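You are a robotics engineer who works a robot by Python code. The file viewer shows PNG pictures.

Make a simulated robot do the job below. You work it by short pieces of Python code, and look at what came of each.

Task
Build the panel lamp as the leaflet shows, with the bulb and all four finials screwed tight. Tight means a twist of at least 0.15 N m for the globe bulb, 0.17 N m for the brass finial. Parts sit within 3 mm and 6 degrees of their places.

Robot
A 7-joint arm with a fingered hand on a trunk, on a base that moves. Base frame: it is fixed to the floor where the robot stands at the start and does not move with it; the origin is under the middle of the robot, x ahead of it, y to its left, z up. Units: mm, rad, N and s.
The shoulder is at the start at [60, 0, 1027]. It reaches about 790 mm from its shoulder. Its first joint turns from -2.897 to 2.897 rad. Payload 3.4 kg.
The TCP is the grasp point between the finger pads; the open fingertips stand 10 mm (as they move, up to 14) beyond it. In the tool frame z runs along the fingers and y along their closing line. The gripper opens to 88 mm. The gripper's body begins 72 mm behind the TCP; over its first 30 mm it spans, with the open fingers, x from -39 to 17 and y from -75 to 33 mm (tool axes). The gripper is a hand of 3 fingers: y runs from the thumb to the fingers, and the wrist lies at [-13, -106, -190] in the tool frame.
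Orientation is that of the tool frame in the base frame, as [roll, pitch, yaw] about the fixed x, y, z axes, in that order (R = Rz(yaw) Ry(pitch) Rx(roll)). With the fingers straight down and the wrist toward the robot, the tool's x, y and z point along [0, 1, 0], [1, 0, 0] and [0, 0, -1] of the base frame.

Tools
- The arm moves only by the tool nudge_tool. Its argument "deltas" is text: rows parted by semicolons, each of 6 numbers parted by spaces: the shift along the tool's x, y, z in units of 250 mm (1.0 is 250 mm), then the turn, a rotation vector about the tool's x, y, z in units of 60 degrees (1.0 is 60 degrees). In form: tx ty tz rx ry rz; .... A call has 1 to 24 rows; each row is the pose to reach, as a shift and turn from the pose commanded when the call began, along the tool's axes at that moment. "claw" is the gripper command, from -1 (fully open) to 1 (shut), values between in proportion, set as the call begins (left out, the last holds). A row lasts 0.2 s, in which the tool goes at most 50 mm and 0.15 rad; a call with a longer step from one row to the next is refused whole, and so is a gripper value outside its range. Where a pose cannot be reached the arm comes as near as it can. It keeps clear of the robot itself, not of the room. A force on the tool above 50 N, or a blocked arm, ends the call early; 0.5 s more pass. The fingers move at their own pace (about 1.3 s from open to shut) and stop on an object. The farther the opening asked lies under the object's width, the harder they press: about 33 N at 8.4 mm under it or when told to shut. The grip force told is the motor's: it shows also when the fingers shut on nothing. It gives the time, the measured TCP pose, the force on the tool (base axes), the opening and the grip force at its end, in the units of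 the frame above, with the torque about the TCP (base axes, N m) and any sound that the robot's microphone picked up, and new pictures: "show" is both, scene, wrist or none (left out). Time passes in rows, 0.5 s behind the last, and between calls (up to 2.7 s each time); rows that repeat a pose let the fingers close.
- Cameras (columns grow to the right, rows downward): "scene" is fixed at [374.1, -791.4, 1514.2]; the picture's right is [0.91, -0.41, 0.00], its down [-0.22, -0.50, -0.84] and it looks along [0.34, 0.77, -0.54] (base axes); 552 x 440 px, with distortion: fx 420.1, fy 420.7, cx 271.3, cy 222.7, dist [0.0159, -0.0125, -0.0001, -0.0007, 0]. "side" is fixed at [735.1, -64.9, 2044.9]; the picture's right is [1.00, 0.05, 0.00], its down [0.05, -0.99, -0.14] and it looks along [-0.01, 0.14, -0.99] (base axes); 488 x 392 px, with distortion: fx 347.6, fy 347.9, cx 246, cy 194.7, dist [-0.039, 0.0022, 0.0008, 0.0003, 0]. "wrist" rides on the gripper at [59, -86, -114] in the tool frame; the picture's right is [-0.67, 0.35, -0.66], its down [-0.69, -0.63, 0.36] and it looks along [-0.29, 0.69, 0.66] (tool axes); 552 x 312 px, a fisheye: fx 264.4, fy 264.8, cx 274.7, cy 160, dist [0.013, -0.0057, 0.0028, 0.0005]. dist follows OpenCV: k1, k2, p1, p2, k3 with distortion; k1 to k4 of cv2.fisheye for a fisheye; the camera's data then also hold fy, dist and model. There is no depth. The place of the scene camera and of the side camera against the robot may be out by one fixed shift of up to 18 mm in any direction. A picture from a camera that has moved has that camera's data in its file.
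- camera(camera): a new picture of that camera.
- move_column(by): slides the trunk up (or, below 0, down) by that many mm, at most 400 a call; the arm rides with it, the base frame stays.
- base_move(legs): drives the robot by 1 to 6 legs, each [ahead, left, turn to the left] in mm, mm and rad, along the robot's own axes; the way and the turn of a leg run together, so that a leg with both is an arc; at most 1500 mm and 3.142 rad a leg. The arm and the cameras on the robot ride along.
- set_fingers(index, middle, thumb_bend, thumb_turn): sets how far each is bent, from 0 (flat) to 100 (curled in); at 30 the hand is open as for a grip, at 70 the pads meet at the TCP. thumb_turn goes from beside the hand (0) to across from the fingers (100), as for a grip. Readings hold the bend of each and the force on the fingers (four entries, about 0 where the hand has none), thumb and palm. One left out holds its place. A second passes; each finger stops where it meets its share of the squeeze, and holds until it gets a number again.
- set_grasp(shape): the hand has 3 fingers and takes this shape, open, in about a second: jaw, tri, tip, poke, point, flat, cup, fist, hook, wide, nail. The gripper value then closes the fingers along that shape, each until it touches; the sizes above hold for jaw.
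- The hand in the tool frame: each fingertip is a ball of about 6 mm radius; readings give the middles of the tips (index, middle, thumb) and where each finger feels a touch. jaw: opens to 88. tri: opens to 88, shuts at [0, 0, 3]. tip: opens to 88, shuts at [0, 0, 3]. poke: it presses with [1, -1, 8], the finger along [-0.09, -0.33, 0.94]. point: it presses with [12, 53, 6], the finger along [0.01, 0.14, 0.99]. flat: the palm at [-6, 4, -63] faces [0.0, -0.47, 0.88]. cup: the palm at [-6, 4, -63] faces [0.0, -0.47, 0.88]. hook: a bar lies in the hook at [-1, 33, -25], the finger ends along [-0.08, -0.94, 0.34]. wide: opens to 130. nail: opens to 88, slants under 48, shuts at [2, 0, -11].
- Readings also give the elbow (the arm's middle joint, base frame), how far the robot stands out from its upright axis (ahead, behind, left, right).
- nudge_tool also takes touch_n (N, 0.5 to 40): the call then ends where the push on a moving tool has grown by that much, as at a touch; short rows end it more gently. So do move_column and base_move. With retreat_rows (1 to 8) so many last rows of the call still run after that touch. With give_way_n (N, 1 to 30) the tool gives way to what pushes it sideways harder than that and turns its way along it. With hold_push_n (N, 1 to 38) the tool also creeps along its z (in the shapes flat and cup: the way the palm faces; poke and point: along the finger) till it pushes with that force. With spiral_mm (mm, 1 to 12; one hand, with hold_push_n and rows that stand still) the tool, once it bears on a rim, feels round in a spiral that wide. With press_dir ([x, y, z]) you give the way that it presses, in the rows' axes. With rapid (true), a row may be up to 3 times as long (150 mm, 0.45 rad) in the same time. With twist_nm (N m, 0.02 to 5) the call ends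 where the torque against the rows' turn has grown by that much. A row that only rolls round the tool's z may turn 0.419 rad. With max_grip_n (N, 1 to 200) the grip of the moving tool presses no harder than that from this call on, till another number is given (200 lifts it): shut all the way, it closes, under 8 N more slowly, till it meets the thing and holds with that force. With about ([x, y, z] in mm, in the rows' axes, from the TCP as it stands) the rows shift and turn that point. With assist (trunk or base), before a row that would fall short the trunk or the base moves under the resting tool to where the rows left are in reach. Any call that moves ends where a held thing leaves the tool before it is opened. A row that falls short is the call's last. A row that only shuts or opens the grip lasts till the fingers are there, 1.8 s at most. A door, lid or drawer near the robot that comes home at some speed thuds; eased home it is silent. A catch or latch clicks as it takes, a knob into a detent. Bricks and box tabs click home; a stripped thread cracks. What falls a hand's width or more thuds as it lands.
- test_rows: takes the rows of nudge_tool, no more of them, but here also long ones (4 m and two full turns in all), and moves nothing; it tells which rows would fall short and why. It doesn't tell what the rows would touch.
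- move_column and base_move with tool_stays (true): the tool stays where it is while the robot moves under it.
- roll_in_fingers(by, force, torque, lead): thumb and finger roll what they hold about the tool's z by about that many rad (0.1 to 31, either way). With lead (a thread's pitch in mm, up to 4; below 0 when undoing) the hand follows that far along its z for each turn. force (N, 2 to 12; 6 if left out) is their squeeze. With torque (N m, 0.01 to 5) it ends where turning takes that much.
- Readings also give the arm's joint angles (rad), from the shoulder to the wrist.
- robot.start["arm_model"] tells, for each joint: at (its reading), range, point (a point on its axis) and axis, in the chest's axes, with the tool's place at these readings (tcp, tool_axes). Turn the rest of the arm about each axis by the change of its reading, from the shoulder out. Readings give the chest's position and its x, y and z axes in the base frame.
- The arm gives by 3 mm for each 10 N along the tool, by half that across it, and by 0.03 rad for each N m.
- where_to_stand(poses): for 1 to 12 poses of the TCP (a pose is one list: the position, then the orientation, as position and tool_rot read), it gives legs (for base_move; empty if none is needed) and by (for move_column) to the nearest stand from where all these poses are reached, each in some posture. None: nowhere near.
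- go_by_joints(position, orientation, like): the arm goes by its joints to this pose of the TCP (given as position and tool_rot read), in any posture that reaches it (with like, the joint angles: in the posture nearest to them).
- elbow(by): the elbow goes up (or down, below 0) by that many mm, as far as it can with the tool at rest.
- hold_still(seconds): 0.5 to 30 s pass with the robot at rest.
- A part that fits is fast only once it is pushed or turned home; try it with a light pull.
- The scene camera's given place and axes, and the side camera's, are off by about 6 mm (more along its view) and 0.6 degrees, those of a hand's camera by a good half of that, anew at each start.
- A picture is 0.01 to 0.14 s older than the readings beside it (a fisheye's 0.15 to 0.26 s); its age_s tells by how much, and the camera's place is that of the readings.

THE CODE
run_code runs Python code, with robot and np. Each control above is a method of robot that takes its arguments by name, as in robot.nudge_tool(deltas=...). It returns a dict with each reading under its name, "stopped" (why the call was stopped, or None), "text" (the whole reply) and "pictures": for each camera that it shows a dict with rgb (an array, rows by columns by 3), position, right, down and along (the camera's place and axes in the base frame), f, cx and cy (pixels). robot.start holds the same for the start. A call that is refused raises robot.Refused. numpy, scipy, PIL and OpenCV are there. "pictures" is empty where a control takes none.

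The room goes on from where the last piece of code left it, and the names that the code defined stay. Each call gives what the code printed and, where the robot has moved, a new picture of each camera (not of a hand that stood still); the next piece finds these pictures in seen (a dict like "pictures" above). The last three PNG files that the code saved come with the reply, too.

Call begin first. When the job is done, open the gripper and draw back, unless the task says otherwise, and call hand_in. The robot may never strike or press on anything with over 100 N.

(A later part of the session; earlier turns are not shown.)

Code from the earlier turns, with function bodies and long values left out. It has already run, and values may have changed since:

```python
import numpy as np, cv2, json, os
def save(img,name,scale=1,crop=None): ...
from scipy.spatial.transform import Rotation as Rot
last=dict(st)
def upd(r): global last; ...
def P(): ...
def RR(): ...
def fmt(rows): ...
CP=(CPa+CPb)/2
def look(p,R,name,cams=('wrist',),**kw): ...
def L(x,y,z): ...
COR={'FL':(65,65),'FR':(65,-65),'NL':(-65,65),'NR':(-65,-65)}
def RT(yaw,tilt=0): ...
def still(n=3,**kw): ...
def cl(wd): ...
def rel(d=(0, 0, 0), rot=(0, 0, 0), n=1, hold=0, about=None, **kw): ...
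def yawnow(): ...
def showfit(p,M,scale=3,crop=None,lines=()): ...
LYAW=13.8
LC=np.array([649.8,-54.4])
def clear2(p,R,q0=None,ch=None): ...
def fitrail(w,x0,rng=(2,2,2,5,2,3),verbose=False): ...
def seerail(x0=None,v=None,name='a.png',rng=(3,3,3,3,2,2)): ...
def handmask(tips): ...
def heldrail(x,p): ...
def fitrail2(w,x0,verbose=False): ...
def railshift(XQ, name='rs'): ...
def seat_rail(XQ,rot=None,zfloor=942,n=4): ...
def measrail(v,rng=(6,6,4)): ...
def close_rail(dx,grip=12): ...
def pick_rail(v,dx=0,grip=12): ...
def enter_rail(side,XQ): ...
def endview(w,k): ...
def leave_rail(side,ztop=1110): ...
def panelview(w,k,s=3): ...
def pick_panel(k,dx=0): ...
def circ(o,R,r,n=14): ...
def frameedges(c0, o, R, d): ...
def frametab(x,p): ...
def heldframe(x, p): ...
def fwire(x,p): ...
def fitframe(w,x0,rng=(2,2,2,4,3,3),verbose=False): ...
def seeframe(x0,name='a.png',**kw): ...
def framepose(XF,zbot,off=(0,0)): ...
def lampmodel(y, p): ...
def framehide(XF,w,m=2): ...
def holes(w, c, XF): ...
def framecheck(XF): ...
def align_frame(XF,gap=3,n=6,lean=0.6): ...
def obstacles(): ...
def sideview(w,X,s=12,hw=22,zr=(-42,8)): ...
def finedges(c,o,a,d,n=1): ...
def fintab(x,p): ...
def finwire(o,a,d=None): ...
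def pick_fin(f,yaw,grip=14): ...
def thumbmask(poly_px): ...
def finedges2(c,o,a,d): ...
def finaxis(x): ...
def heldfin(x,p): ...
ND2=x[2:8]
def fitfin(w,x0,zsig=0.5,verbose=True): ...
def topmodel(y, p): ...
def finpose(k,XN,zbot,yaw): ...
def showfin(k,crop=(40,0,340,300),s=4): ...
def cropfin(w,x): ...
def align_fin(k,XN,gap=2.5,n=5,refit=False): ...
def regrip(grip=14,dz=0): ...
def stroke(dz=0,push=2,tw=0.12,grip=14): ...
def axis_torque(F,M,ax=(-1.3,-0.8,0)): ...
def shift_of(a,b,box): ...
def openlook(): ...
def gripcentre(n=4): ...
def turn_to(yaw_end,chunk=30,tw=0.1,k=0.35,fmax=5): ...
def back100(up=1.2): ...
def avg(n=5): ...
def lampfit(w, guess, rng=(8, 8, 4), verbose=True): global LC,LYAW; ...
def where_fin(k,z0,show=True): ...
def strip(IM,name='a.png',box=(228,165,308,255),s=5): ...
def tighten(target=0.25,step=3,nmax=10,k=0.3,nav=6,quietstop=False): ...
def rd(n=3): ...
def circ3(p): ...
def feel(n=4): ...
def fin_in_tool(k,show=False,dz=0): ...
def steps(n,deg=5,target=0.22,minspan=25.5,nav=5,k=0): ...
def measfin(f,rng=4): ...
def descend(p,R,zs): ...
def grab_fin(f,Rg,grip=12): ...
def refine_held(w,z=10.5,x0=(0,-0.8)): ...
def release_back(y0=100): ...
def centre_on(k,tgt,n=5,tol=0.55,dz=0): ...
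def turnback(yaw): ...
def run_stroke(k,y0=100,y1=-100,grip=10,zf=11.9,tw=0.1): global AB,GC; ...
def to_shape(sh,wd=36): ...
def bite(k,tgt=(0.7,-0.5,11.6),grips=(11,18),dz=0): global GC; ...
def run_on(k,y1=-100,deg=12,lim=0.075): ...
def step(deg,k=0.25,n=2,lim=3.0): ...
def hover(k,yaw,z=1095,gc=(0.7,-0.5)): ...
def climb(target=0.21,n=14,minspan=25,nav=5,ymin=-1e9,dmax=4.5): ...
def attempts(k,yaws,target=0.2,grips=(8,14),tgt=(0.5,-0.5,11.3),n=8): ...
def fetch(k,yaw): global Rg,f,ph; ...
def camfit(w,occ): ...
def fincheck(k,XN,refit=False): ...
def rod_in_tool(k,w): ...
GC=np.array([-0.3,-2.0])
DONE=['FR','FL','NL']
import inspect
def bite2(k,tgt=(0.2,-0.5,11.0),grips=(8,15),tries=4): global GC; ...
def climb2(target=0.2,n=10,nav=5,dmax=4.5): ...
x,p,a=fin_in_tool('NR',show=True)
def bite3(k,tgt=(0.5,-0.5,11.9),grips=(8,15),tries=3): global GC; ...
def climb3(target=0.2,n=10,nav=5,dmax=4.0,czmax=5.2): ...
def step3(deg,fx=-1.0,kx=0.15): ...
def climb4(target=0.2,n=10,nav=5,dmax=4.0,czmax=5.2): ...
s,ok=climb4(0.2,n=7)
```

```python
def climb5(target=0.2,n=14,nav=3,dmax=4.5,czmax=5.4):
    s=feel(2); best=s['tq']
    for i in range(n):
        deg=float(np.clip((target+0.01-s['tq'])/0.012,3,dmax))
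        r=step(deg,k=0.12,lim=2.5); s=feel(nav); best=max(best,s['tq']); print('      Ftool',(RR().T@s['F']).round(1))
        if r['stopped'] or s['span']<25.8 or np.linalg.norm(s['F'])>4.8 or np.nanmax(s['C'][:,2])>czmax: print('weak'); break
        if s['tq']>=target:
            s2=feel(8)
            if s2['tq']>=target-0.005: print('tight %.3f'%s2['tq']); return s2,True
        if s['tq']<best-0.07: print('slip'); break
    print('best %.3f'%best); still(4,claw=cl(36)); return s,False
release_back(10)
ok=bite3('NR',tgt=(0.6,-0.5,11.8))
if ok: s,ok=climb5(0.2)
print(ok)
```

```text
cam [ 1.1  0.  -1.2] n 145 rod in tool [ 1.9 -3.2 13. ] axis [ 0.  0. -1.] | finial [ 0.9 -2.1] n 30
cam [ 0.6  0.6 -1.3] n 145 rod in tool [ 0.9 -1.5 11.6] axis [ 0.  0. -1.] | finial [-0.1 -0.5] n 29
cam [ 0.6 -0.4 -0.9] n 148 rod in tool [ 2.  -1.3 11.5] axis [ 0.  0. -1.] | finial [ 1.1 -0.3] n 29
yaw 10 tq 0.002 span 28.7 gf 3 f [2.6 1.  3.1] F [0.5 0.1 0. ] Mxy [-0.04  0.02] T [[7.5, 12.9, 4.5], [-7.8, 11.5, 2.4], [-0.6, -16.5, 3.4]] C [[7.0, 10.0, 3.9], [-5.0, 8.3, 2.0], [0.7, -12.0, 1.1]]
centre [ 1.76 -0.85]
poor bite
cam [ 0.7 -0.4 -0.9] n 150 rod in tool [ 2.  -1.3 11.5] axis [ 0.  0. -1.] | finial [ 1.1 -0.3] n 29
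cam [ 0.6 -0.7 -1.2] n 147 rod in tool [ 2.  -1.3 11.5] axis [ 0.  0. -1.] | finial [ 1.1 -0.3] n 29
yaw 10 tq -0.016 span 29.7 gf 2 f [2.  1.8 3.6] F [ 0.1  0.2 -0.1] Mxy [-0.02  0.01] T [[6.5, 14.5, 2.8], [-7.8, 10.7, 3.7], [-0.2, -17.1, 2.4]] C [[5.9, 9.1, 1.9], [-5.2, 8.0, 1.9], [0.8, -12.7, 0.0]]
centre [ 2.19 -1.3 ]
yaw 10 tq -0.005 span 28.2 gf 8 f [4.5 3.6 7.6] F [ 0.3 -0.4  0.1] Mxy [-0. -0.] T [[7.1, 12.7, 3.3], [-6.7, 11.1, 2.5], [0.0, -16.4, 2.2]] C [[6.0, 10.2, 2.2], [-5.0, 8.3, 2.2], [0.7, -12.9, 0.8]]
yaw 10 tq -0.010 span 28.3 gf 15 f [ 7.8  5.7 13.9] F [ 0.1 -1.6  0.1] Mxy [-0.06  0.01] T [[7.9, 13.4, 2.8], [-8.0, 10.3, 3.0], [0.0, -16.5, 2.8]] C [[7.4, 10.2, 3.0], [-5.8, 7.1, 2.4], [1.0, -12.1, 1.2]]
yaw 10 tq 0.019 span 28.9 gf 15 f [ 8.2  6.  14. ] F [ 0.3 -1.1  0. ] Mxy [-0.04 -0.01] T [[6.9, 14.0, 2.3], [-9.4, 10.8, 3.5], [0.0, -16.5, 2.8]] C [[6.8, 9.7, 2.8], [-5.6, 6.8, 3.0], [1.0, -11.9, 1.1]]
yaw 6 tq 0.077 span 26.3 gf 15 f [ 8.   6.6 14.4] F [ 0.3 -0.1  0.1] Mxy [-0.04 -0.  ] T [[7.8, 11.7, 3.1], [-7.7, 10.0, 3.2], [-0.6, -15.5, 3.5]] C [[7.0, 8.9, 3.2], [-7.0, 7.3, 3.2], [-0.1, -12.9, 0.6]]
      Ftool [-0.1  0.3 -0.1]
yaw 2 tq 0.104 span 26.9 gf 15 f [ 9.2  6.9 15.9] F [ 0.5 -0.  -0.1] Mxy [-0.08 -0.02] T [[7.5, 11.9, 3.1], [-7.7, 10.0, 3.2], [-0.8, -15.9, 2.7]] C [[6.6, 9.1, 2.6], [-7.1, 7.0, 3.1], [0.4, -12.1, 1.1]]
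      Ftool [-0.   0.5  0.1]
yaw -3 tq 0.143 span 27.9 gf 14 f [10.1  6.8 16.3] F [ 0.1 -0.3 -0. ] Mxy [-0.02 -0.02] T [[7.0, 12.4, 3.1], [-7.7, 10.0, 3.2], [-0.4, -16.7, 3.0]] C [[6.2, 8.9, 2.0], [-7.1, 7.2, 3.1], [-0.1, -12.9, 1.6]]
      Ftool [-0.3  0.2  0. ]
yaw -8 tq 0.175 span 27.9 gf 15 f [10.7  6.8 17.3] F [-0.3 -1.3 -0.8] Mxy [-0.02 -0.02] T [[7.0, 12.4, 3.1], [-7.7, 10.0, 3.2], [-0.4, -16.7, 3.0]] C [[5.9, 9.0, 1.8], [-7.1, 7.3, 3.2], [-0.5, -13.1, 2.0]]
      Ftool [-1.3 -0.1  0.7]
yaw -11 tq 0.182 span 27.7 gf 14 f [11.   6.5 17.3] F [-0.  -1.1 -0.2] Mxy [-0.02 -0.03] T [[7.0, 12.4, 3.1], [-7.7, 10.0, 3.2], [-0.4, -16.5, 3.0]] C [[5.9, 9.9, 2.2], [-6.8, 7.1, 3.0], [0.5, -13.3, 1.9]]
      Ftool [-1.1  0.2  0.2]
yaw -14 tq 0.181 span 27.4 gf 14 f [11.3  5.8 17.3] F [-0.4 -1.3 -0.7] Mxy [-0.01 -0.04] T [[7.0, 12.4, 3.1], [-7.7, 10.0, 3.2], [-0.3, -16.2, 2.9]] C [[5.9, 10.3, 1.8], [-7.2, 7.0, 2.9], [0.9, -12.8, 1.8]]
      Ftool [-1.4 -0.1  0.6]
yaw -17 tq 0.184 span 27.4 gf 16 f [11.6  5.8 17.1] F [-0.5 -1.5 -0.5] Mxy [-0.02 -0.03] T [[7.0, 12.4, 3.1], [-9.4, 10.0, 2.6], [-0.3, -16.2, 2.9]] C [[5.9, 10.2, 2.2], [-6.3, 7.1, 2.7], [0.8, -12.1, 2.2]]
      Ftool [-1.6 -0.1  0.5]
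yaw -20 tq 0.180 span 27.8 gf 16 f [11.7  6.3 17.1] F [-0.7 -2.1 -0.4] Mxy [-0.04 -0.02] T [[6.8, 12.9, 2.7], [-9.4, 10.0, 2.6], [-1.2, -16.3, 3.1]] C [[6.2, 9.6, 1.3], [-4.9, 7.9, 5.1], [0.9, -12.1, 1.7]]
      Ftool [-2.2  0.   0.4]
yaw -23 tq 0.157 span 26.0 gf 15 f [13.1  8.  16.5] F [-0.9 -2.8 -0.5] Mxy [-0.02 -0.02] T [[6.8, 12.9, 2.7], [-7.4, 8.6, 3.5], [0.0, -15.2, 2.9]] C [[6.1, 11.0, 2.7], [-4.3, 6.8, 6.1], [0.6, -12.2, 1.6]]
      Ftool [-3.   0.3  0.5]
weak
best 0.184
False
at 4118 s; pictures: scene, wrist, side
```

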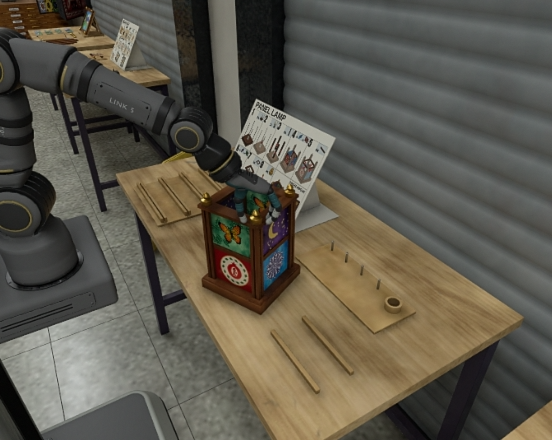

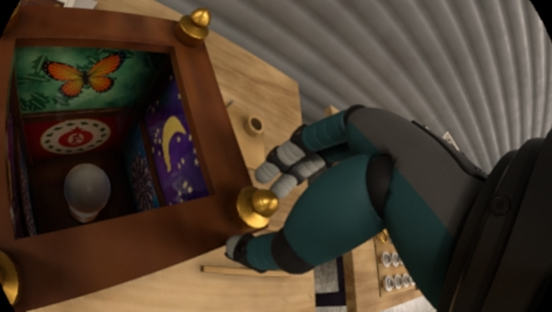

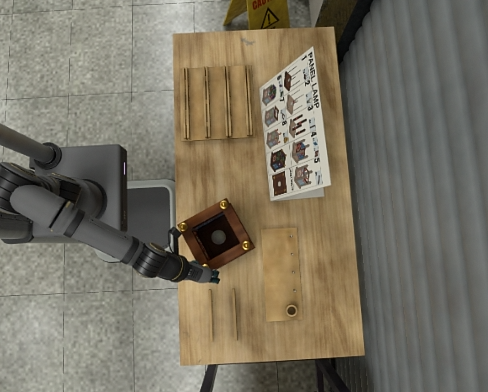

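```python
turnback(10)
ok=bite3('NR',tgt=(1.0,-0.4,11.6))
if ok: s,ok=climb5(0.205)
print(ok)
```

```text
cam [ 1.1 -1.4 -1.6] n 144 rod in tool [ 1.5 -1.5 12.1] axis [-0. -0. -1.] | finial [ 0.6 -0.5] n 25
yaw 10 tq -0.001 span 29.4 gf 3 f [3.3 1.4 2.5] F [ 1.4  0.5 -0. ] Mxy [-0.01  0.  ] T [[7.7, 12.6, 4.0], [-7.4, 12.7, 2.8], [-0.3, -16.8, 2.7]] C [[5.0, 9.8, 4.3], [-4.0, 10.0, 3.1], [0.2, -13.1, 2.0]]
centre [ 0.19 -1.13]
yaw 10 tq 0.009 span 29.4 gf 8 f [6.9 3.9 7.8] F [ 0.8  0.9 -0. ] Mxy [-0.06 -0.  ] T [[7.7, 12.6, 4.0], [-6.6, 12.5, 3.0], [-0.3, -16.8, 2.7]] C [[4.9, 10.4, 4.3], [-3.6, 9.1, 2.9], [0.0, -13.2, 1.0]]
yaw 10 tq -0.006 span 28.1 gf 11 f [ 8.8  5.9 11.1] F [ 0.6  1.  -0.1] Mxy [-0.06 -0.02] T [[7.6, 13.1, 4.3], [-8.5, 11.3, 3.6], [-0.2, -15.9, 1.7]] C [[5.2, 10.1, 4.4], [-5.2, 9.2, 4.9], [-0.0, -12.8, 1.4]]
poor bite
cam [ 0.2 -0.4 -1. ] n 145 rod in tool [ 1.5 -1.5 12.1] axis [-0. -0. -1.] | finial [ 0.6 -0.5] n 27
yaw 10 tq -0.001 span 30.4 gf 3 f [2.1 1.5 2.1] F [ 1.1  0.3 -0.1] Mxy [-0.02  0.01] T [[7.2, 13.9, 3.8], [-7.9, 11.1, 3.0], [0.4, -17.9, 2.3]] C [[4.9, 10.1, 4.0], [-4.1, 9.0, 3.0], [0.0, -12.9, 1.2]]
centre [ 1.97 -1.47]
yaw 10 tq -0.020 span 29.8 gf 8 f [4.3 3.2 7.2] F [ 0.2 -0.1  0.1] Mxy [-0.02  0.01] T [[7.7, 12.8, 3.4], [-8.0, 11.5, 2.6], [-0.1, -17.7, 1.1]] C [[6.0, 9.9, 3.3], [-4.9, 8.8, 3.2], [0.1, -12.9, 1.0]]
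yaw 10 tq -0.016 span 28.7 gf 15 f [ 7.9  7.9 14.4] F [ 0.5 -0.9  0. ] Mxy [-0.09 -0.03] T [[7.7, 12.8, 3.4], [-7.0, 11.4, 2.7], [0.1, -16.6, 2.7]] C [[6.0, 9.8, 2.8], [-4.0, 9.1, 5.9], [-0.1, -13.4, 1.0]]
poor bite
cam [ 0.8 -0.5 -1.6] n 145 rod in tool [ 1.6 -1.5 12.1] axis [-0. -0. -1.] | finial [ 0.7 -0.5] n 27
yaw 10 tq -0.003 span 31.8 gf 3 f [3.1 1.5 2.7] F [1.4 0.8 0.1] Mxy [-0.01 -0.  ] T [[8.2, 13.6, 3.5], [-7.0, 13.2, 3.9], [0.1, -18.4, 3.1]] C [[5.1, 9.9, 4.1], [-4.3, 9.8, 4.1], [-0.1, -13.1, 0.9]]
centre [ 0.76 -1.37]
yaw 10 tq -0.003 span 29.3 gf 8 f [5.3 2.8 7.3] F [ 1.   0.7 -0.1] Mxy [-0.03  0.02] T [[8.3, 12.6, 3.8], [-7.7, 11.2, 2.9], [-0.0, -17.3, 2.3]] C [[5.8, 9.7, 3.9], [-5.1, 8.9, 3.2], [0.3, -12.8, 1.0]]
yaw 10 tq -0.002 span 27.6 gf 10 f [ 8.8  6.2 10.5] F [ 1.4  1.1 -0.1] Mxy [-0.04  0.  ] T [[8.4, 11.9, 3.8], [-8.3, 10.7, 2.6], [-0.7, -16.3, 2.7]] C [[5.9, 10.1, 4.1], [-5.0, 9.2, 5.2], [0.1, -12.9, 1.9]]
poor bite
False
at 4164 s; pictures: scene, wrist, side
```

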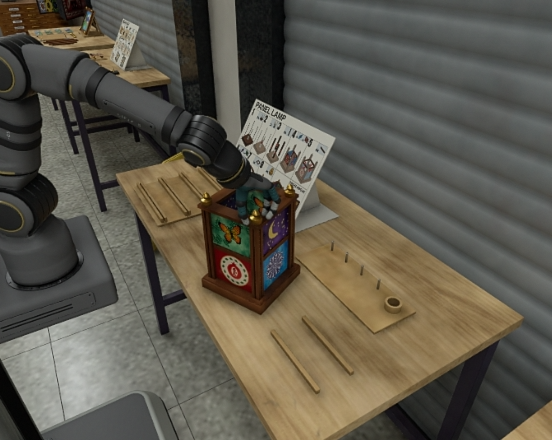

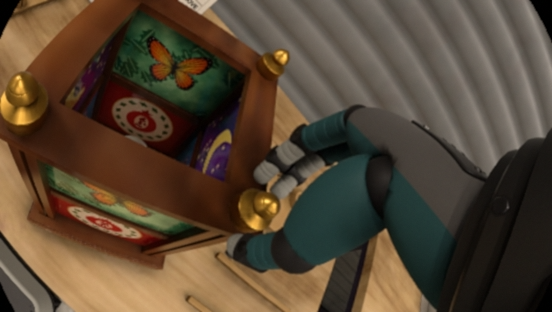

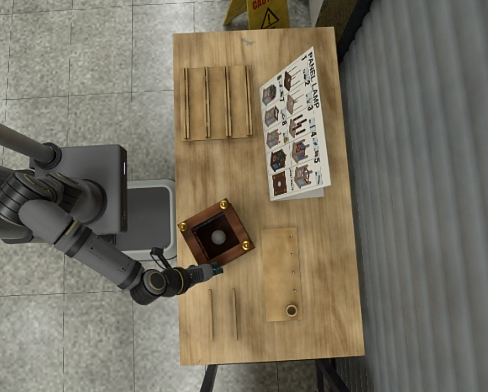

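```python
ok=False
for y in [-8,-25,25]:
    turnback(y)
    if bite3('NR',tgt=(1.0,-0.4,11.7),tries=1):
        s,ok=climb5(0.205)
        break
print(ok)
```

```text
cam [ 1.4  0.2 -1. ] n 127 rod in tool [ 1.3 -2.5 11.9] axis [ 0.  0. -1.] | finial [ 0.7 -1.4] n 27
cam [ 1.1 -0.5 -2. ] n 131 rod in tool [ 1.9 -1.4 11.7] axis [-0.  0. -1.] | finial [ 1.2 -0.2] n 28
yaw -8 tq 0.002 span 29.4 gf 4 f [3.1 1.6 3.9] F [ 0.7 -0.3 -0. ] Mxy [-0.02  0.01] T [[7.9, 14.4, 4.1], [-7.1, 11.8, 4.2], [-0.2, -16.3, 2.7]] C [[6.9, 9.9, 4.3], [-5.2, 7.7, 4.2], [1.3, -12.2, 0.8]]
centre [ 2.69 -0.71]
yaw -8 tq 0.019 span 28.5 gf 6 f [4.4 2.5 5.7] F [ 0.8 -0.7 -0.1] Mxy [-0.01 -0.01] T [[8.1, 13.6, 4.0], [-7.4, 10.8, 2.9], [-0.2, -16.3, 2.7]] C [[7.1, 9.9, 4.0], [-4.9, 8.1, 2.6], [1.3, -12.0, 0.7]]
yaw -8 tq -0.003 span 26.9 gf 11 f [ 7.2  3.6 10.9] F [-0.  -0.3 -0.2] Mxy [-0.02  0.01] T [[8.4, 12.8, 2.9], [-7.4, 10.7, 3.7], [-0.2, -15.2, 2.4]] C [[6.6, 10.2, 2.9], [-6.1, 7.2, 3.0], [0.2, -11.9, 1.0]]
yaw -8 tq -0.015 span 26.9 gf 10 f [ 7.2  3.4 10.7] F [ 0.1 -0.1  0. ] Mxy [-0.01  0.01] T [[8.4, 12.8, 2.9], [-7.4, 10.7, 3.7], [-0.9, -15.2, 2.5]] C [[7.3, 10.8, 3.0], [-6.0, 7.2, 2.7], [-0.1, -12.0, 0.9]]
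yaw -12 tq 0.054 span 26.3 gf 16 f [ 9.2  5.5 15.2] F [ 0.5 -0.8 -0.1] Mxy [-0.08 -0.  ] T [[8.2, 12.1, 3.5], [-7.4, 10.7, 3.7], [-0.4, -14.9, 2.6]] C [[7.0, 10.0, 3.3], [-5.8, 7.9, 2.9], [0.1, -12.2, 0.9]]
      Ftool [-0.7  0.6  0.1]
yaw -17 tq 0.134 span 26.9 gf 15 f [10.5  6.3 16.7] F [ 0.6 -1.1 -0.1] Mxy [-0.06 -0.01] T [[8.0, 12.6, 3.8], [-7.4, 10.7, 3.7], [-0.7, -15.3, 2.0]] C [[7.5, 10.2, 3.1], [-5.9, 8.2, 3.0], [0.0, -11.7, 1.2]]
      Ftool [-0.9  0.9  0.1]
yaw -21 tq 0.129 span 26.9 gf 15 f [12.3  6.2 17.1] F [-0.4 -3.4  0. ] Mxy [-0.02 -0.04] T [[8.9, 12.4, 4.5], [-7.4, 10.7, 3.7], [-0.7, -15.3, 2.0]] C [[8.1, 10.2, 2.9], [-5.5, 8.6, 5.3], [1.1, -10.7, 1.9]]
      Ftool [-3.3  0.9 -0. ]
yaw -26 tq 0.156 span 26.5 gf 15 f [13.4  5.4 17.6] F [-0.9 -3.4  0.1] Mxy [-0.04  0.01] T [[9.8, 12.6, 4.5], [-8.0, 10.4, 2.7], [-0.9, -15.0, 2.0]] C [[7.6, 10.1, 3.0], [-5.3, 7.8, 5.3], [0.6, -11.0, 2.4]]
      Ftool [-3.5  0.7 -0.1]
yaw -30 tq 0.219 span 25.9 gf 15 f [14.   5.1 17.3] F [-1.1 -3.1 -0.2] Mxy [0.01 0.  ] T [[10.2, 12.7, 4.5], [-8.3, 10.3, 2.2], [-1.2, -14.4, 2.0]] C [[7.9, 10.2, 2.7], [-5.3, 8.1, 4.1], [0.5, -10.9, 2.1]]
      Ftool [-3.2  0.6  0.2]
yaw -30 tq 0.208 span 25.9 gf 15 f [14.   5.1 17.3] F [-0.8 -3.  -0.1] Mxy [-0.03 -0.01] T [[10.2, 12.7, 4.5], [-8.3, 10.3, 2.2], [-1.2, -14.4, 2.0]] C [[8.2, 10.0, 2.9], [-5.1, 8.0, 4.2], [0.8, -11.1, 1.9]]
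tight 0.208
True
at 4198 s; pictures: scene, wrist, side
```

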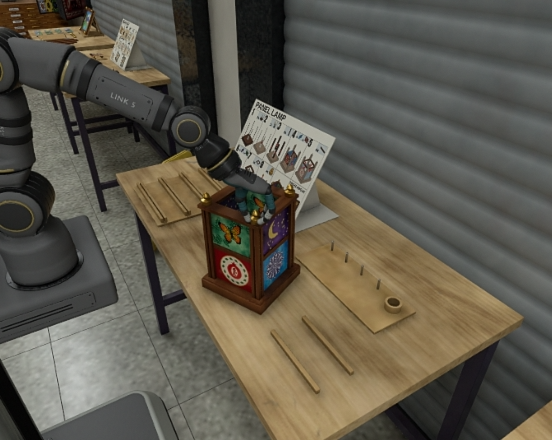

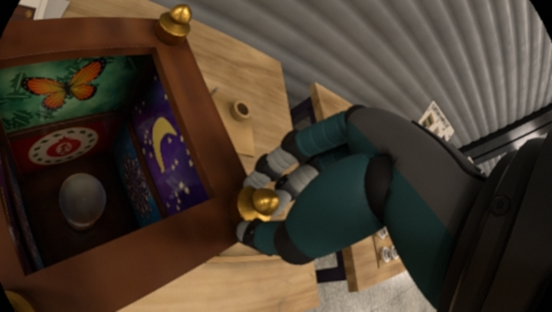

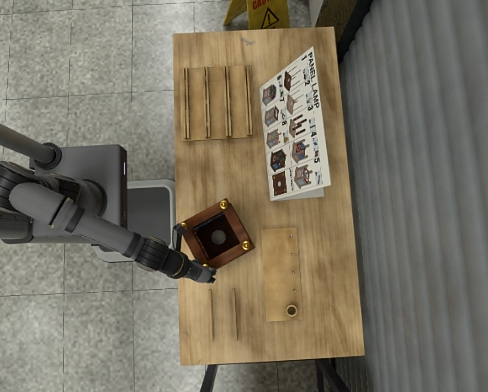

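```python
still(5,claw=cl(38)); s=feel(4)
DONE.append('NR')
rel([0,0,30],n=4,hold=1,touch_n=4); rel([0,0,40],n=3)
print(P())
Rv=RT(LYAW,25); w=look(L(-10,10,1270)-Rv@CP,Rv,'top_done')
old=(LC.copy(),LYAW)
w,M=lampfit(w,[*LC,LYAW],(8,8,5))
print(old)
save(showfit(w,M,3,(0,0,400,312)),'a.png')
```

```text
yaw -30 tq 0.010 span 51.6 gf 0 f [0. 0. 0.] F [-0.1 -0.1 -0.1] Mxy [0.02 0.01] T [[7.6, 25.1, 2.6], [-7.2, 25.4, 2.5], [0.2, -26.4, 3.3]] C [[nan, nan, nan], [nan, nan, nan], [nan, nan, nan]]
t=4204 pos [630.9, -147.2, 1093.8] F [-0.3, -0.6, 0.7] M [0.0, 0.02, 0.0] w 38.4 gf 0.1 stop=None  
t=4205 pos [629.0, -147.1, 1134.0] F [-0.1, 0.6, -0.4] M [0.02, -0.04, 0.03] w 38.4 gf 0.0 stop=None  
[ 629.  -147.1 1134. ]
t=4208 pos [691.5, -83.3, 1134.7] F [-0.3, -0.2, 0.2] M [-0.01, -0.03, -0.03] w 38.4 gf 0.0 stop=None err [ 1.8 -0.2 -0.8] 0.008
top_done [0.356, 0.616, -0.054, 0.894, 0.185, 1.499, -0.848]
fit [-0.04 -0.    0.08  1.49] +- [0.05 0.05 0.07 0.12] n 138 med 0.08 px
lamp [652.49 -54.71] 32.016619535904795 dz 1.4863518756319392
(array([652.53, -54.71]), np.float64(31.93889298829815))
at 4208 s; pictures: scene, wrist, side, a.png
```

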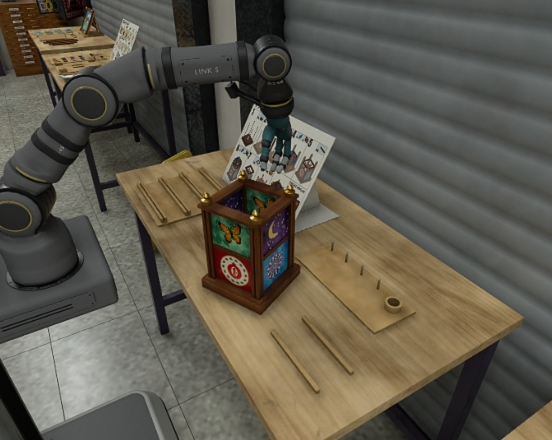

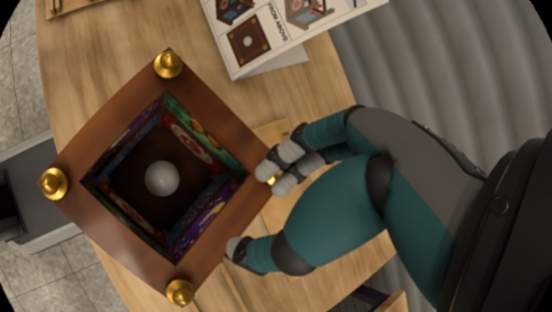

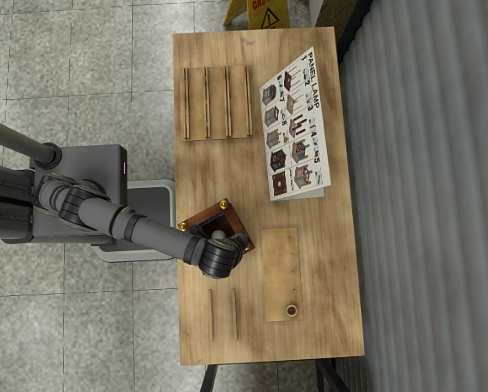

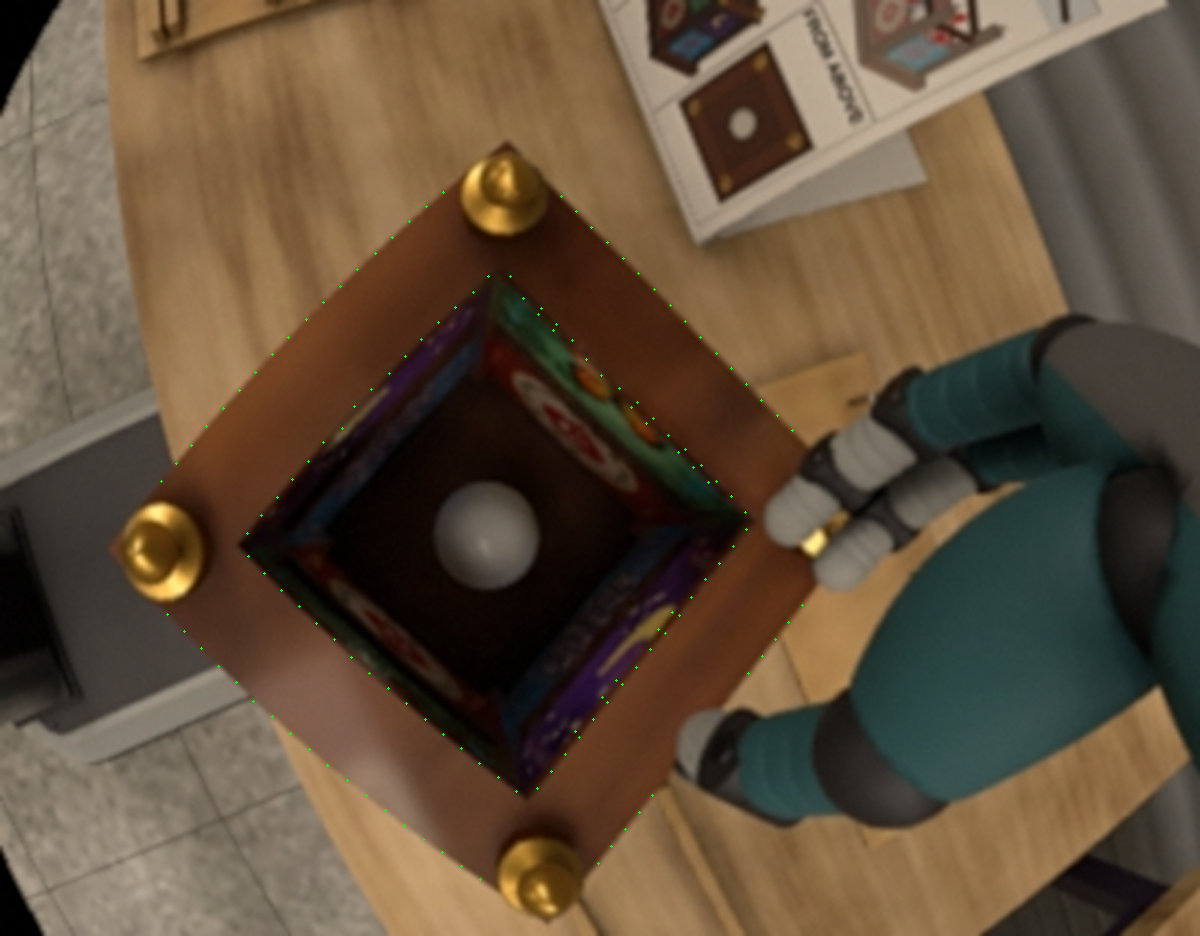

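```python
print(last['chest position'],last.get('base'),[k for k in last.keys()])
for k,ys in (('NL',(-60,-100)),('FR',(110,70)),('FR',(20,-20)),('FL',(20,-20)),('FL',(-60,-100))):
    poses=[]
    for y in ys:
        R=RT(y); poses.append([float(v) for v in np.r_[L(*COR[k],1063),Rot.from_matrix(R).as_euler('xyz')]])
    r=robot.where_to_stand(poses=poses); print(k,ys,r['text'][:200])
```

```text
[159.0, 25.1, 1106.2] None ['stopped', 'text', 'clock', 'position', 'tool_rot', 'force', 'mean force', 'moment', 'grip_width', 'gripper_force', 'shape', 'bend', 'finger forces', 'fingertips', 'joint angles', 'elbow', 'trunk travel left (down, up)', 'robot x, y, heading', 'stands out', 'chest position', 'chest axes', 'pictures']
NL (-60, -100) legs: []
by: 0.0
FR (110, 70) legs: [[150.0, -75.0, 0.0]]
by: 0.0
FR (20, -20) legs: [[0.0, -75.0, 0.0]]
by: 0.0
FL (20, -20) legs: []
by: 0.0
FL (-60, -100) legs: [[75.0, 0.0, 0.0]]
by: 0.0
at 4208 s; pictures: scene, wrist, side
```

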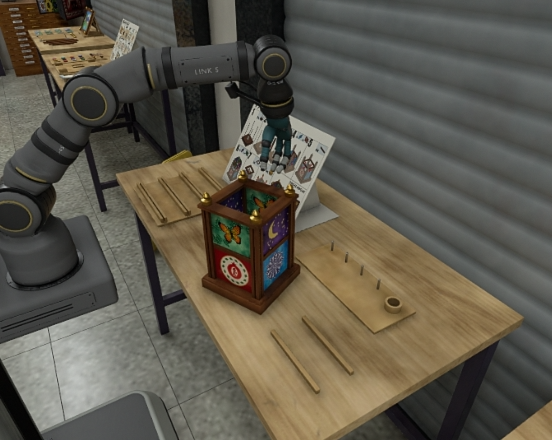

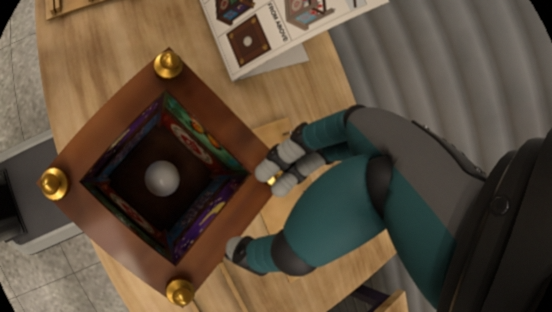

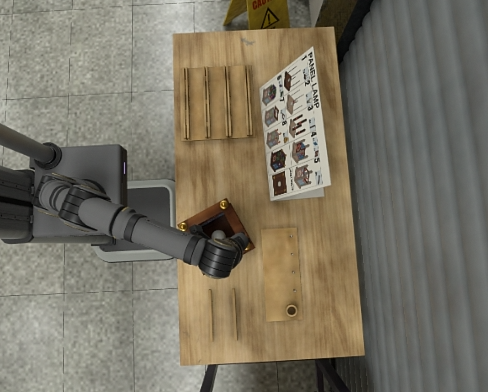

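```python
still(3,claw=cl(36))
R=RT(-80); print(clear2(L(*COR['NL'],1063),R))
hover('NL',-80)
r=rel([0,0,1073-P()[2]],n=5,touch_n=2.5,hold=1)
print(clear2(P(),RR())[0])
ok=bite3('NL',tgt=(1.0,-0.4,11.7),tries=1)
print(ok)
```

```text
({'palm': '28 finials'}, 0.0, array([ 0.2 , -0.04,  0.21,  2.1 , -0.71,  1.15,  1.83]), 'elbow', array([ 243.,   36., 1368.]))
[-0.012, -0.082, -0.007, 2.03, -0.689, 1.229, 1.761]
t=4215 pos [562.4, -35.1, 1073.2] F [0.2, 1.1, 0.5] M [-0.02, 0.01, -0.03] w 35.9 gf 0.0 stop=None  
{'palm': '39 finials'}
cam [ 1.6 -0.5 -1.3] n 152 rod in tool [-1.6 -1.9 20.5] axis [ 0.01 -0.   -1.  ] | finial [-1.8 -0.3] n 38
cam [ 0.9 -0.3 -1.5] n 149 rod in tool [ 1.5 -1.9 11.5] axis [ 0.01 -0.   -1.  ] | finial [ 1.5 -0.2] n 29
yaw -80 tq 0.013 span 30.8 gf 3 f [2.1 1.  3.2] F [-0.1  0.5 -0. ] Mxy [-0.01 -0.01] T [[7.5, 13.6, 3.5], [-6.5, 13.5, 3.2], [-0.7, -17.2, 1.2]] C [[4.7, 10.8, 3.0], [-5.0, 8.5, 3.0], [1.4, -12.9, 1.8]]
centre [ 1.49 -1.01]
yaw -80 tq 0.011 span 29.8 gf 5 f [3.2 1.8 5. ] F [-1.1  0.   0. ] Mxy [0.01 0.01] T [[8.6, 13.7, 3.9], [-8.2, 11.9, 2.9], [-0.7, -17.0, 3.5]] C [[5.8, 10.0, 3.2], [-5.4, 9.0, 3.1], [2.2, -13.0, 3.3]]
yaw -80 tq 0.001 span 27.4 gf 10 f [ 7.   4.2 10.1] F [-0.7  0.4  0.3] Mxy [-0.04  0.01] T [[5.7, 13.4, 3.8], [-8.4, 10.6, 2.9], [-1.2, -15.4, 3.6]] C [[5.9, 10.0, 4.1], [-5.1, 8.8, 4.0], [1.4, -11.9, 2.1]]
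True
at 4229 s; pictures: scene, wrist, side
```

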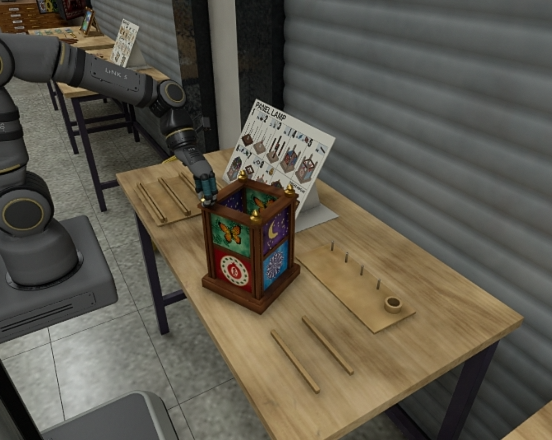

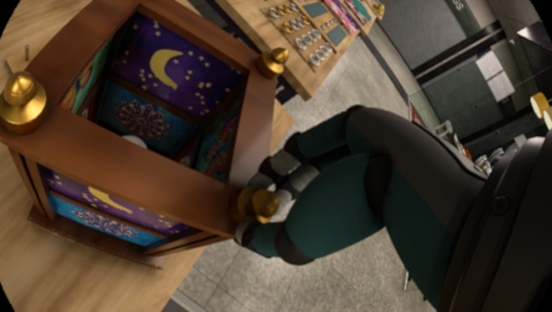

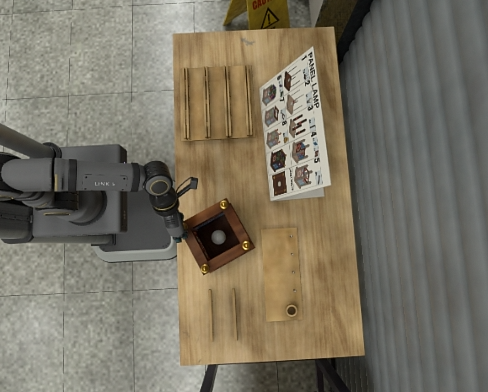

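```python
s,ok=climb5(0.21,n=10)
print(ok)
```

```text
yaw -80 tq 0.044 span 27.4 gf 10 f [ 7.2  4.  10.6] F [-0.9  0.3  0.1] Mxy [-0.05  0.01] T [[5.7, 13.4, 3.8], [-8.4, 10.6, 2.9], [-1.2, -15.4, 3.6]] C [[6.2, 10.2, 3.9], [-4.8, 9.2, 3.4], [1.4, -12.1, 2.0]]
yaw -84 tq 0.068 span 27.0 gf 14 f [11.4  5.9 13.2] F [-1.4  0.2 -0.2] Mxy [-0.03  0.  ] T [[8.5, 13.4, 4.0], [-7.9, 10.3, 2.9], [-2.1, -15.1, 3.0]] C [[5.8, 10.6, 2.7], [-4.9, 8.2, 4.6], [-0.1, -11.9, 2.3]]
      Ftool [-1.4 -0.3  0.2]
yaw -89 tq 0.166 span 26.7 gf 15 f [14.5  4.8 17. ] F [0.5 1.  0.4] Mxy [-0.01  0.02] T [[8.2, 13.7, 3.7], [-7.6, 10.2, 2.9], [-2.5, -14.7, 2.5]] C [[6.1, 11.2, 2.6], [-5.0, 7.8, 3.9], [-0.4, -12.3, 1.7]]
      Ftool [ 0.5 -0.9 -0.4]
yaw -94 tq 0.110 span 27.7 gf 15 f [11.6  3.7 15.5] F [ 1.   1.  -0.2] Mxy [-0.03  0.  ] T [[6.6, 12.8, 2.8], [-8.6, 9.6, 3.0], [0.5, -16.5, 3.4]] C [[7.0, 9.9, 3.3], [-4.6, 7.0, 2.7], [1.0, -13.3, 2.0]]
      Ftool [ 0.9 -1.   0.2]
yaw -98 tq -0.015 span 26.8 gf 14 f [ 9.6  3.4 15. ] F [-1.6  2.4  0.1] Mxy [-0.03 -0.01] T [[6.6, 12.8, 2.8], [-8.6, 9.1, 2.9], [-1.2, -15.8, 4.0]] C [[6.7, 9.8, 3.3], [-5.1, 7.0, 2.1], [-0.7, -12.0, 1.9]]
      Ftool [-2.  -2.2 -0.1]
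slip
best 0.166
False
at 4243 s; pictures: scene, wrist, side
```

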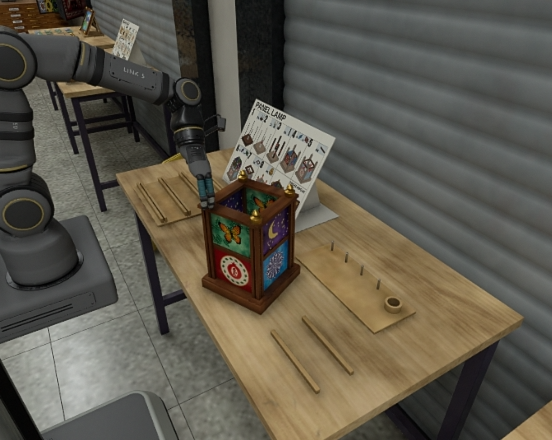

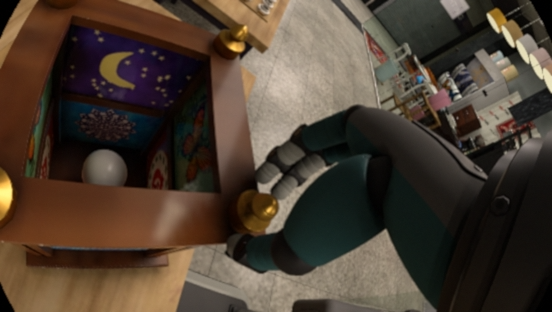

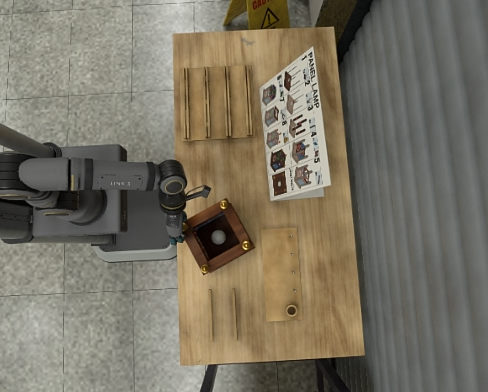

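```python
ok=False; tried=0
for y in [-98,-68,-88,-108]:
    turnback(y)
    if bite3('NL',tgt=(1.0,-0.4,11.7),tries=1):
        s,ok=climb5(0.21,n=10); tried+=1
        if ok or tried>=2 or s['span']<24 or np.linalg.norm(s['F'])>5.5: break
print(ok)
```

```text
cam [ 1.8 -1.2 -1.1] n 115 rod in tool [ 0.7 -3.4 12. ] axis [ 0.01 -0.   -1.  ] | finial [ 0.8 -1.6] n 24
cam [ 1.9 -1.3 -1.4] n 110 rod in tool [ 1.  -2.  11.8] axis [ 0.01 -0.   -1.  ] | finial [ 1.2 -0.2] n 24
yaw -98 tq -0.019 span 29.4 gf 2 f [3.4 1.  3.6] F [-0.7 -0.7  0. ] Mxy [-0.01  0.01] T [[7.5, 13.8, 3.7], [-7.0, 11.2, 3.6], [-0.3, -16.9, 2.8]] C [[6.8, 10.0, 4.2], [-3.6, 8.2, 3.4], [0.6, -13.3, 0.9]]
centre [ 3.07 -1.47]
yaw -98 tq -0.023 span 28.2 gf 8 f [6.2 2.5 7.7] F [-1.2 -0.5 -0.1] Mxy [-0.03  0.01] T [[6.8, 14.0, 3.9], [-8.0, 10.9, 3.1], [0.3, -15.8, 3.5]] C [[6.7, 10.6, 4.2], [-5.0, 7.2, 2.5], [1.4, -12.8, 0.9]]
yaw -98 tq -0.070 span 27.6 gf 16 f [10.7  5.6 15.3] F [-2.4 -0.2 -0.1] Mxy [-0.05 -0.01] T [[8.6, 13.1, 4.2], [-7.4, 10.4, 2.5], [0.3, -15.8, 3.5]] C [[8.0, 9.8, 4.0], [-4.2, 7.3, 4.6], [0.2, -11.9, 2.0]]
yaw -98 tq -0.053 span 27.6 gf 15 f [10.6  5.9 15.9] F [-2.6  0.2  0. ] Mxy [-0.05  0.03] T [[8.6, 13.1, 4.2], [-7.4, 10.4, 2.5], [0.3, -15.8, 3.5]] C [[8.4, 10.2, 3.7], [-3.6, 7.9, 5.4], [1.0, -12.0, 1.8]]
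yaw -102 tq 0.029 span 26.9 gf 15 f [11.5  5.8 15.8] F [-1.8 -1.7  0.2] Mxy [-0.08  0.01] T [[8.6, 13.1, 4.2], [-6.8, 10.9, 3.6], [-0.3, -14.9, 1.6]] C [[7.5, 10.1, 3.8], [-4.0, 8.1, 4.6], [0.8, -11.7, 1.2]]
      Ftool [-1.4  2.  -0.2]
yaw -107 tq 0.105 span 27.5 gf 15 f [11.1  4.7 14.8] F [ 1.4 -1.4  0.3] Mxy [-0.09  0.02] T [[8.6, 13.1, 4.2], [-7.0, 10.5, 2.6], [-0.2, -15.7, 3.3]] C [[7.0, 10.1, 4.1], [-4.5, 7.0, 4.1], [0.8, -11.6, 0.7]]
      Ftool [ 1.7  1.  -0.3]
yaw -111 tq 0.093 span 26.0 gf 15 f [12.7  4.1 16.2] F [-0.  -1.  -0.2] Mxy [-0.08  0.01] T [[9.0, 13.0, 3.8], [-7.7, 10.4, 2.8], [0.0, -14.3, 2.0]] C [[8.2, 10.1, 3.4], [-6.2, 6.7, 3.2], [1.2, -11.9, 1.1]]
      Ftool [0.4 1.  0.2]
yaw -116 tq 0.142 span 25.1 gf 14 f [11.9  5.4 16.2] F [-1.9  0.1 -0.2] Mxy [-0.04 -0.  ] T [[9.2, 12.0, 3.9], [-7.7, 9.0, 3.8], [-0.5, -14.6, 2.8]] C [[7.8, 10.4, 3.0], [-5.4, 6.8, 3.9], [0.9, -12.3, 0.8]]
      Ftool [-1.8  0.7  0.2]
weak
best 0.142
cam [ 1.7 -0.5 -0.8] n 160 rod in tool [ 2.2 -1.  11.9] axis [ 0.01 -0.   -1.  ] | finial [1.9 0.5] n 32
cam [ 1.  -0.6 -1.2] n 164 rod in tool [ 1.2 -1.7 11.8] axis [ 0.01 -0.   -1.  ] | finial [ 0.7 -0. ] n 27
yaw -68 tq -0.007 span 29.1 gf 3 f [3.1 1.4 4. ] F [ 0.  -0.4 -0. ] Mxy [-0.    0.01] T [[8.0, 12.4, 4.4], [-7.4, 12.3, 2.8], [-0.3, -16.7, 2.7]] C [[6.1, 10.0, 4.1], [-5.1, 7.7, 2.0], [0.1, -12.0, 2.0]]
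centre [ 1.41 -1.  ]
yaw -68 tq -0.006 span 27.4 gf 8 f [5.2 3.4 8.6] F [-1.2 -0.4 -0.1] Mxy [-0.02 -0.02] T [[8.0, 12.4, 4.4], [-6.8, 11.1, 2.8], [-0.4, -15.6, 2.9]] C [[6.9, 10.2, 4.0], [-5.2, 7.8, 2.8], [0.8, -12.0, 2.1]]
yaw -68 tq -0.024 span 27.5 gf 10 f [ 6.8  3.4 11.2] F [-1.  -0.2 -0.1] Mxy [-0.07 -0.  ] T [[8.0, 12.4, 4.4], [-8.4, 11.4, 2.8], [-0.4, -15.6, 2.9]] C [[6.7, 9.0, 3.8], [-5.9, 6.7, 3.3], [1.0, -11.5, 1.0]]
yaw -68 tq -0.011 span 27.5 gf 10 f [ 6.8  3.4 11.2] F [-0.8 -0.1 -0.2] Mxy [-0.04  0.01] T [[8.0, 12.4, 4.4], [-8.4, 11.4, 2.8], [-0.4, -15.6, 2.9]] C [[6.6, 9.1, 3.6], [-5.3, 7.4, 3.0], [1.0, -12.1, 1.0]]
yaw -72 tq 0.062 span 27.0 gf 15 f [ 9.8  5.7 15.5] F [-1.1 -0.1  0.1] Mxy [-0.03 -0.01] T [[8.0, 12.1, 4.0], [-6.7, 10.8, 3.1], [-0.8, -15.6, 3.0]] C [[6.4, 9.4, 3.3], [-5.5, 7.8, 3.1], [-0.2, -12.2, 2.5]]
      Ftool [-1.1 -0.3 -0.1]
yaw -77 tq 0.154 span 27.7 gf 16 f [10.3  5.7 17.9] F [-0.7  2.1 -0.2] Mxy [-0.02  0.02] T [[7.7, 12.2, 3.0], [-6.3, 10.8, 2.9], [-1.6, -16.2, 2.7]] C [[7.3, 8.9, 2.9], [-6.3, 8.1, 3.2], [-0.4, -11.9, 2.1]]
      Ftool [-0.2 -2.2  0.2]
yaw -81 tq 0.178 span 27.7 gf 14 f [11.   6.3 18.5] F [-1.8 -0.1  0.1] Mxy [-0.01  0.01] T [[7.7, 12.2, 3.0], [-6.3, 10.8, 2.9], [-1.6, -16.2, 2.7]] C [[6.9, 9.2, 2.7], [-4.9, 8.3, 3.0], [0.5, -11.8, 2.0]]
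      Ftool [-1.8 -0.2 -0.1]
yaw -85 tq 0.209 span 27.7 gf 15 f [11.5  5.9 18.4] F [-3.4  0.8  0.5] Mxy [-0.02 -0.01] T [[7.7, 12.2, 3.0], [-6.3, 10.8, 2.9], [-1.6, -16.2, 2.7]] C [[6.5, 9.5, 3.1], [-4.0, 8.1, 4.3], [1.5, -12.9, 2.0]]
      Ftool [-3.3 -1.1 -0.5]
yaw -88 tq 0.218 span 28.0 gf 15 f [13.6  6.4 18.1] F [-1.7 -0.2  0. ] Mxy [-0.05  0.01] T [[7.5, 12.8, 4.4], [-6.3, 10.8, 2.9], [-1.6, -16.2, 2.7]] C [[5.3, 9.9, 4.3], [-4.0, 7.7, 3.7], [0.9, -12.7, 2.1]]
      Ftool [-1.7  0.2 -0.1]
yaw -88 tq 0.183 span 28.0 gf 15 f [13.6  6.5 18. ] F [-1.5 -0.3  0.1] Mxy [-0.04 -0.01] T [[7.5, 12.8, 4.4], [-6.3, 10.8, 2.9], [-1.6, -16.2, 2.7]] C [[5.2, 9.9, 4.2], [-3.8, 8.1, 4.0], [0.9, -11.9, 1.8]]
yaw -91 tq 0.205 span 28.0 gf 15 f [13.7  6.3 18.1] F [-1.8 -0.1  0.1] Mxy [-0.02  0.01] T [[7.5, 12.8, 4.4], [-6.3, 10.8, 2.9], [-1.6, -16.2, 2.7]] C [[5.1, 10.3, 4.1], [-4.2, 8.2, 4.1], [1.5, -13.1, 1.8]]
      Ftool [-1.8  0.1 -0.1]
yaw -94 tq 0.214 span 28.1 gf 15 f [13.1  6.2 18.2] F [-2.1  0.4 -0.2] Mxy [-0.02  0.  ] T [[7.4, 12.9, 4.4], [-6.3, 10.8, 2.9], [-1.6, -16.2, 2.7]] C [[5.7, 10.1, 4.1], [-4.0, 7.9, 4.4], [0.8, -12.6, 2.4]]
      Ftool [-2.1 -0.3  0.2]
yaw -94 tq 0.182 span 28.2 gf 15 f [11.8  5.8 17.5] F [-2.7  0.2  0. ] Mxy [-0.04  0.01] T [[7.1, 13.2, 4.5], [-6.3, 10.8, 2.9], [-1.6, -16.2, 2.7]] C [[6.1, 9.9, 4.1], [-3.9, 8.1, 5.2], [0.7, -11.9, 2.0]]
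yaw -96 tq 0.226 span 27.6 gf 14 f [13.5  5.8 18.1] F [-1.3  1.9  0. ] Mxy [-0.04  0.02] T [[7.1, 13.2, 4.5], [-7.7, 9.7, 2.5], [-1.6, -16.2, 2.7]] C [[5.8, 10.3, 3.8], [-3.7, 8.1, 6.1], [0.8, -13.0, 1.7]]
      Ftool [-1.5 -1.7 -0.1]
weak
best 0.226
False
at 4319 s; pictures: scene, wrist, side
```

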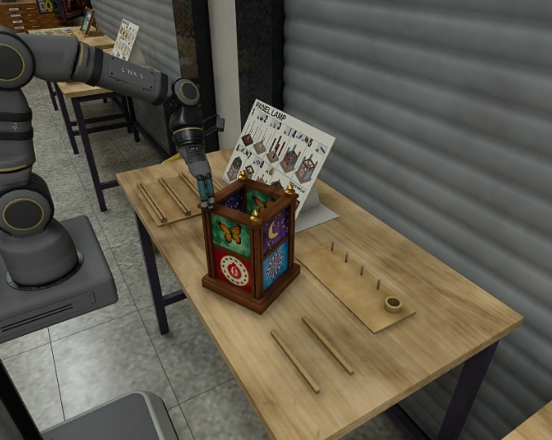

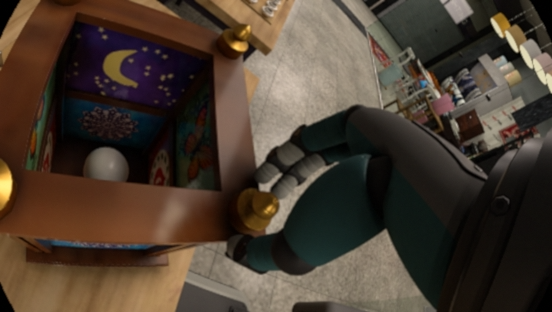

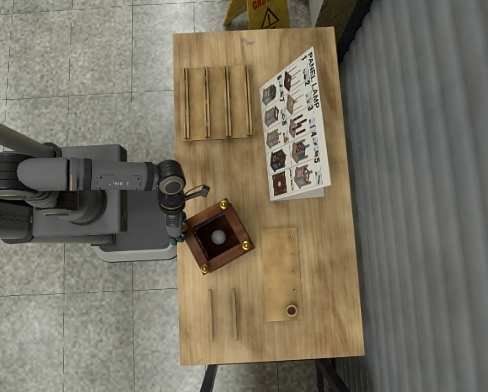

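```python
rel([0,0,30],n=4,hold=1,touch_n=4); rel([0,0,35],n=3)
for k,ys in (('FL',(100,60)),('FL',(70,30)),('FL',(40,0)),('FR',(70,30)),('FR',(40,0)),('FR',(-40,-80))):
    poses=[]
    for y in ys:
        R=RT(y); poses.append([float(v) for v in np.r_[L(*COR[k],1063),Rot.from_matrix(R).as_euler('xyz')]])
    r=robot.where_to_stand(poses=poses); print(k,ys,r['text'][:200].replace('\n',' '),[clear2(L(*COR[k],1063),RT(y))[:3] for y in ys])
```

```text
t=4321 pos [558.6, -35.4, 1094.6] F [-0.2, -0.9, -1.1] M [-0.01, 0.01, 0.0] w 35.5 gf 0.0 stop=None  
t=4322 pos [560.4, -33.6, 1129.2] F [0.3, 0.4, 0.1] M [0.01, 0.04, 0.01] w 35.5 gf 0.0 stop=None  
FL (100, 60) legs: [[75.0, 0.0, 0.0]] by: 0.0 [({'palm': '28 finials'}, 152.6, array([-0.58,  1.02, -1.53,  1.81,  1.45,  1.96,  2.95])), ({'palm': '28 finials'}, 0.0, array([ 0.16,  0.36, -0.21,  1.6 , -2.35, -1.12,  1.51]))]
FL (70, 30) legs: [] by: 0.0 [({'palm': '28 finials'}, 0.0, array([ 0.18,  0.43, -0.2 ,  1.5 , -2.37, -1.25,  1.4 ])), ({'palm': '28 finials'}, 0.1, array([ 0.6 ,  0.19,  0.36,  1.84,  0.53,  0.67, -1.02]))]
FL (40, 0) legs: [] by: 0.0 [({'palm': '28 finials'}, 0.0, array([ 0.07,  0.24, -0.26,  1.78, -2.37, -0.85,  1.8 ])), ({'palm': '28 finials'}, 0.0, array([ 0.29,  0.09,  0.16,  1.96,  0.  ,  0.45, -0.03]))]
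FR (70, 30) legs: [[75.0, -75.0, 0.0]] by: 0.0 [({'palm': '28 finials'}, 0.1, array([ 0.34,  0.96, -0.45,  0.69, -2.14, -1.65,  1.42])), ({'palm': '28 finials'}, 0.0, array([ 1.18,  0.86,  1.18,  1.33, -0.43,  0.88, -0.61]))]
FR (40, 0) legs: [[75.0, 0.0, 0.0]] by: 0.0 [({'palm': '28 finials'}, 0.0, array([ 0.26,  0.64, -0.37,  1.22, -2.25, -1.16,  1.71])), ({'palm': '28 finials'}, 0.0, array([ 1.01,  0.53,  0.84,  1.54, -0.39,  0.61, -0.02]))]
FR (-40, -80) legs: [[75.0, 0.0, 0.0]] by: 0.0 [({'palm': '28 finials'}, 0.0, array([ 0.33,  0.41,  0.15,  1.53, -0.62,  0.74,  0.96])), ({'palm': '28 finials'}, 0.0, array([ 0.12,  0.64,  0.01,  1.18, -0.68,  1.27,  1.58]))]
at 4322 s; pictures: scene, wrist, side
```

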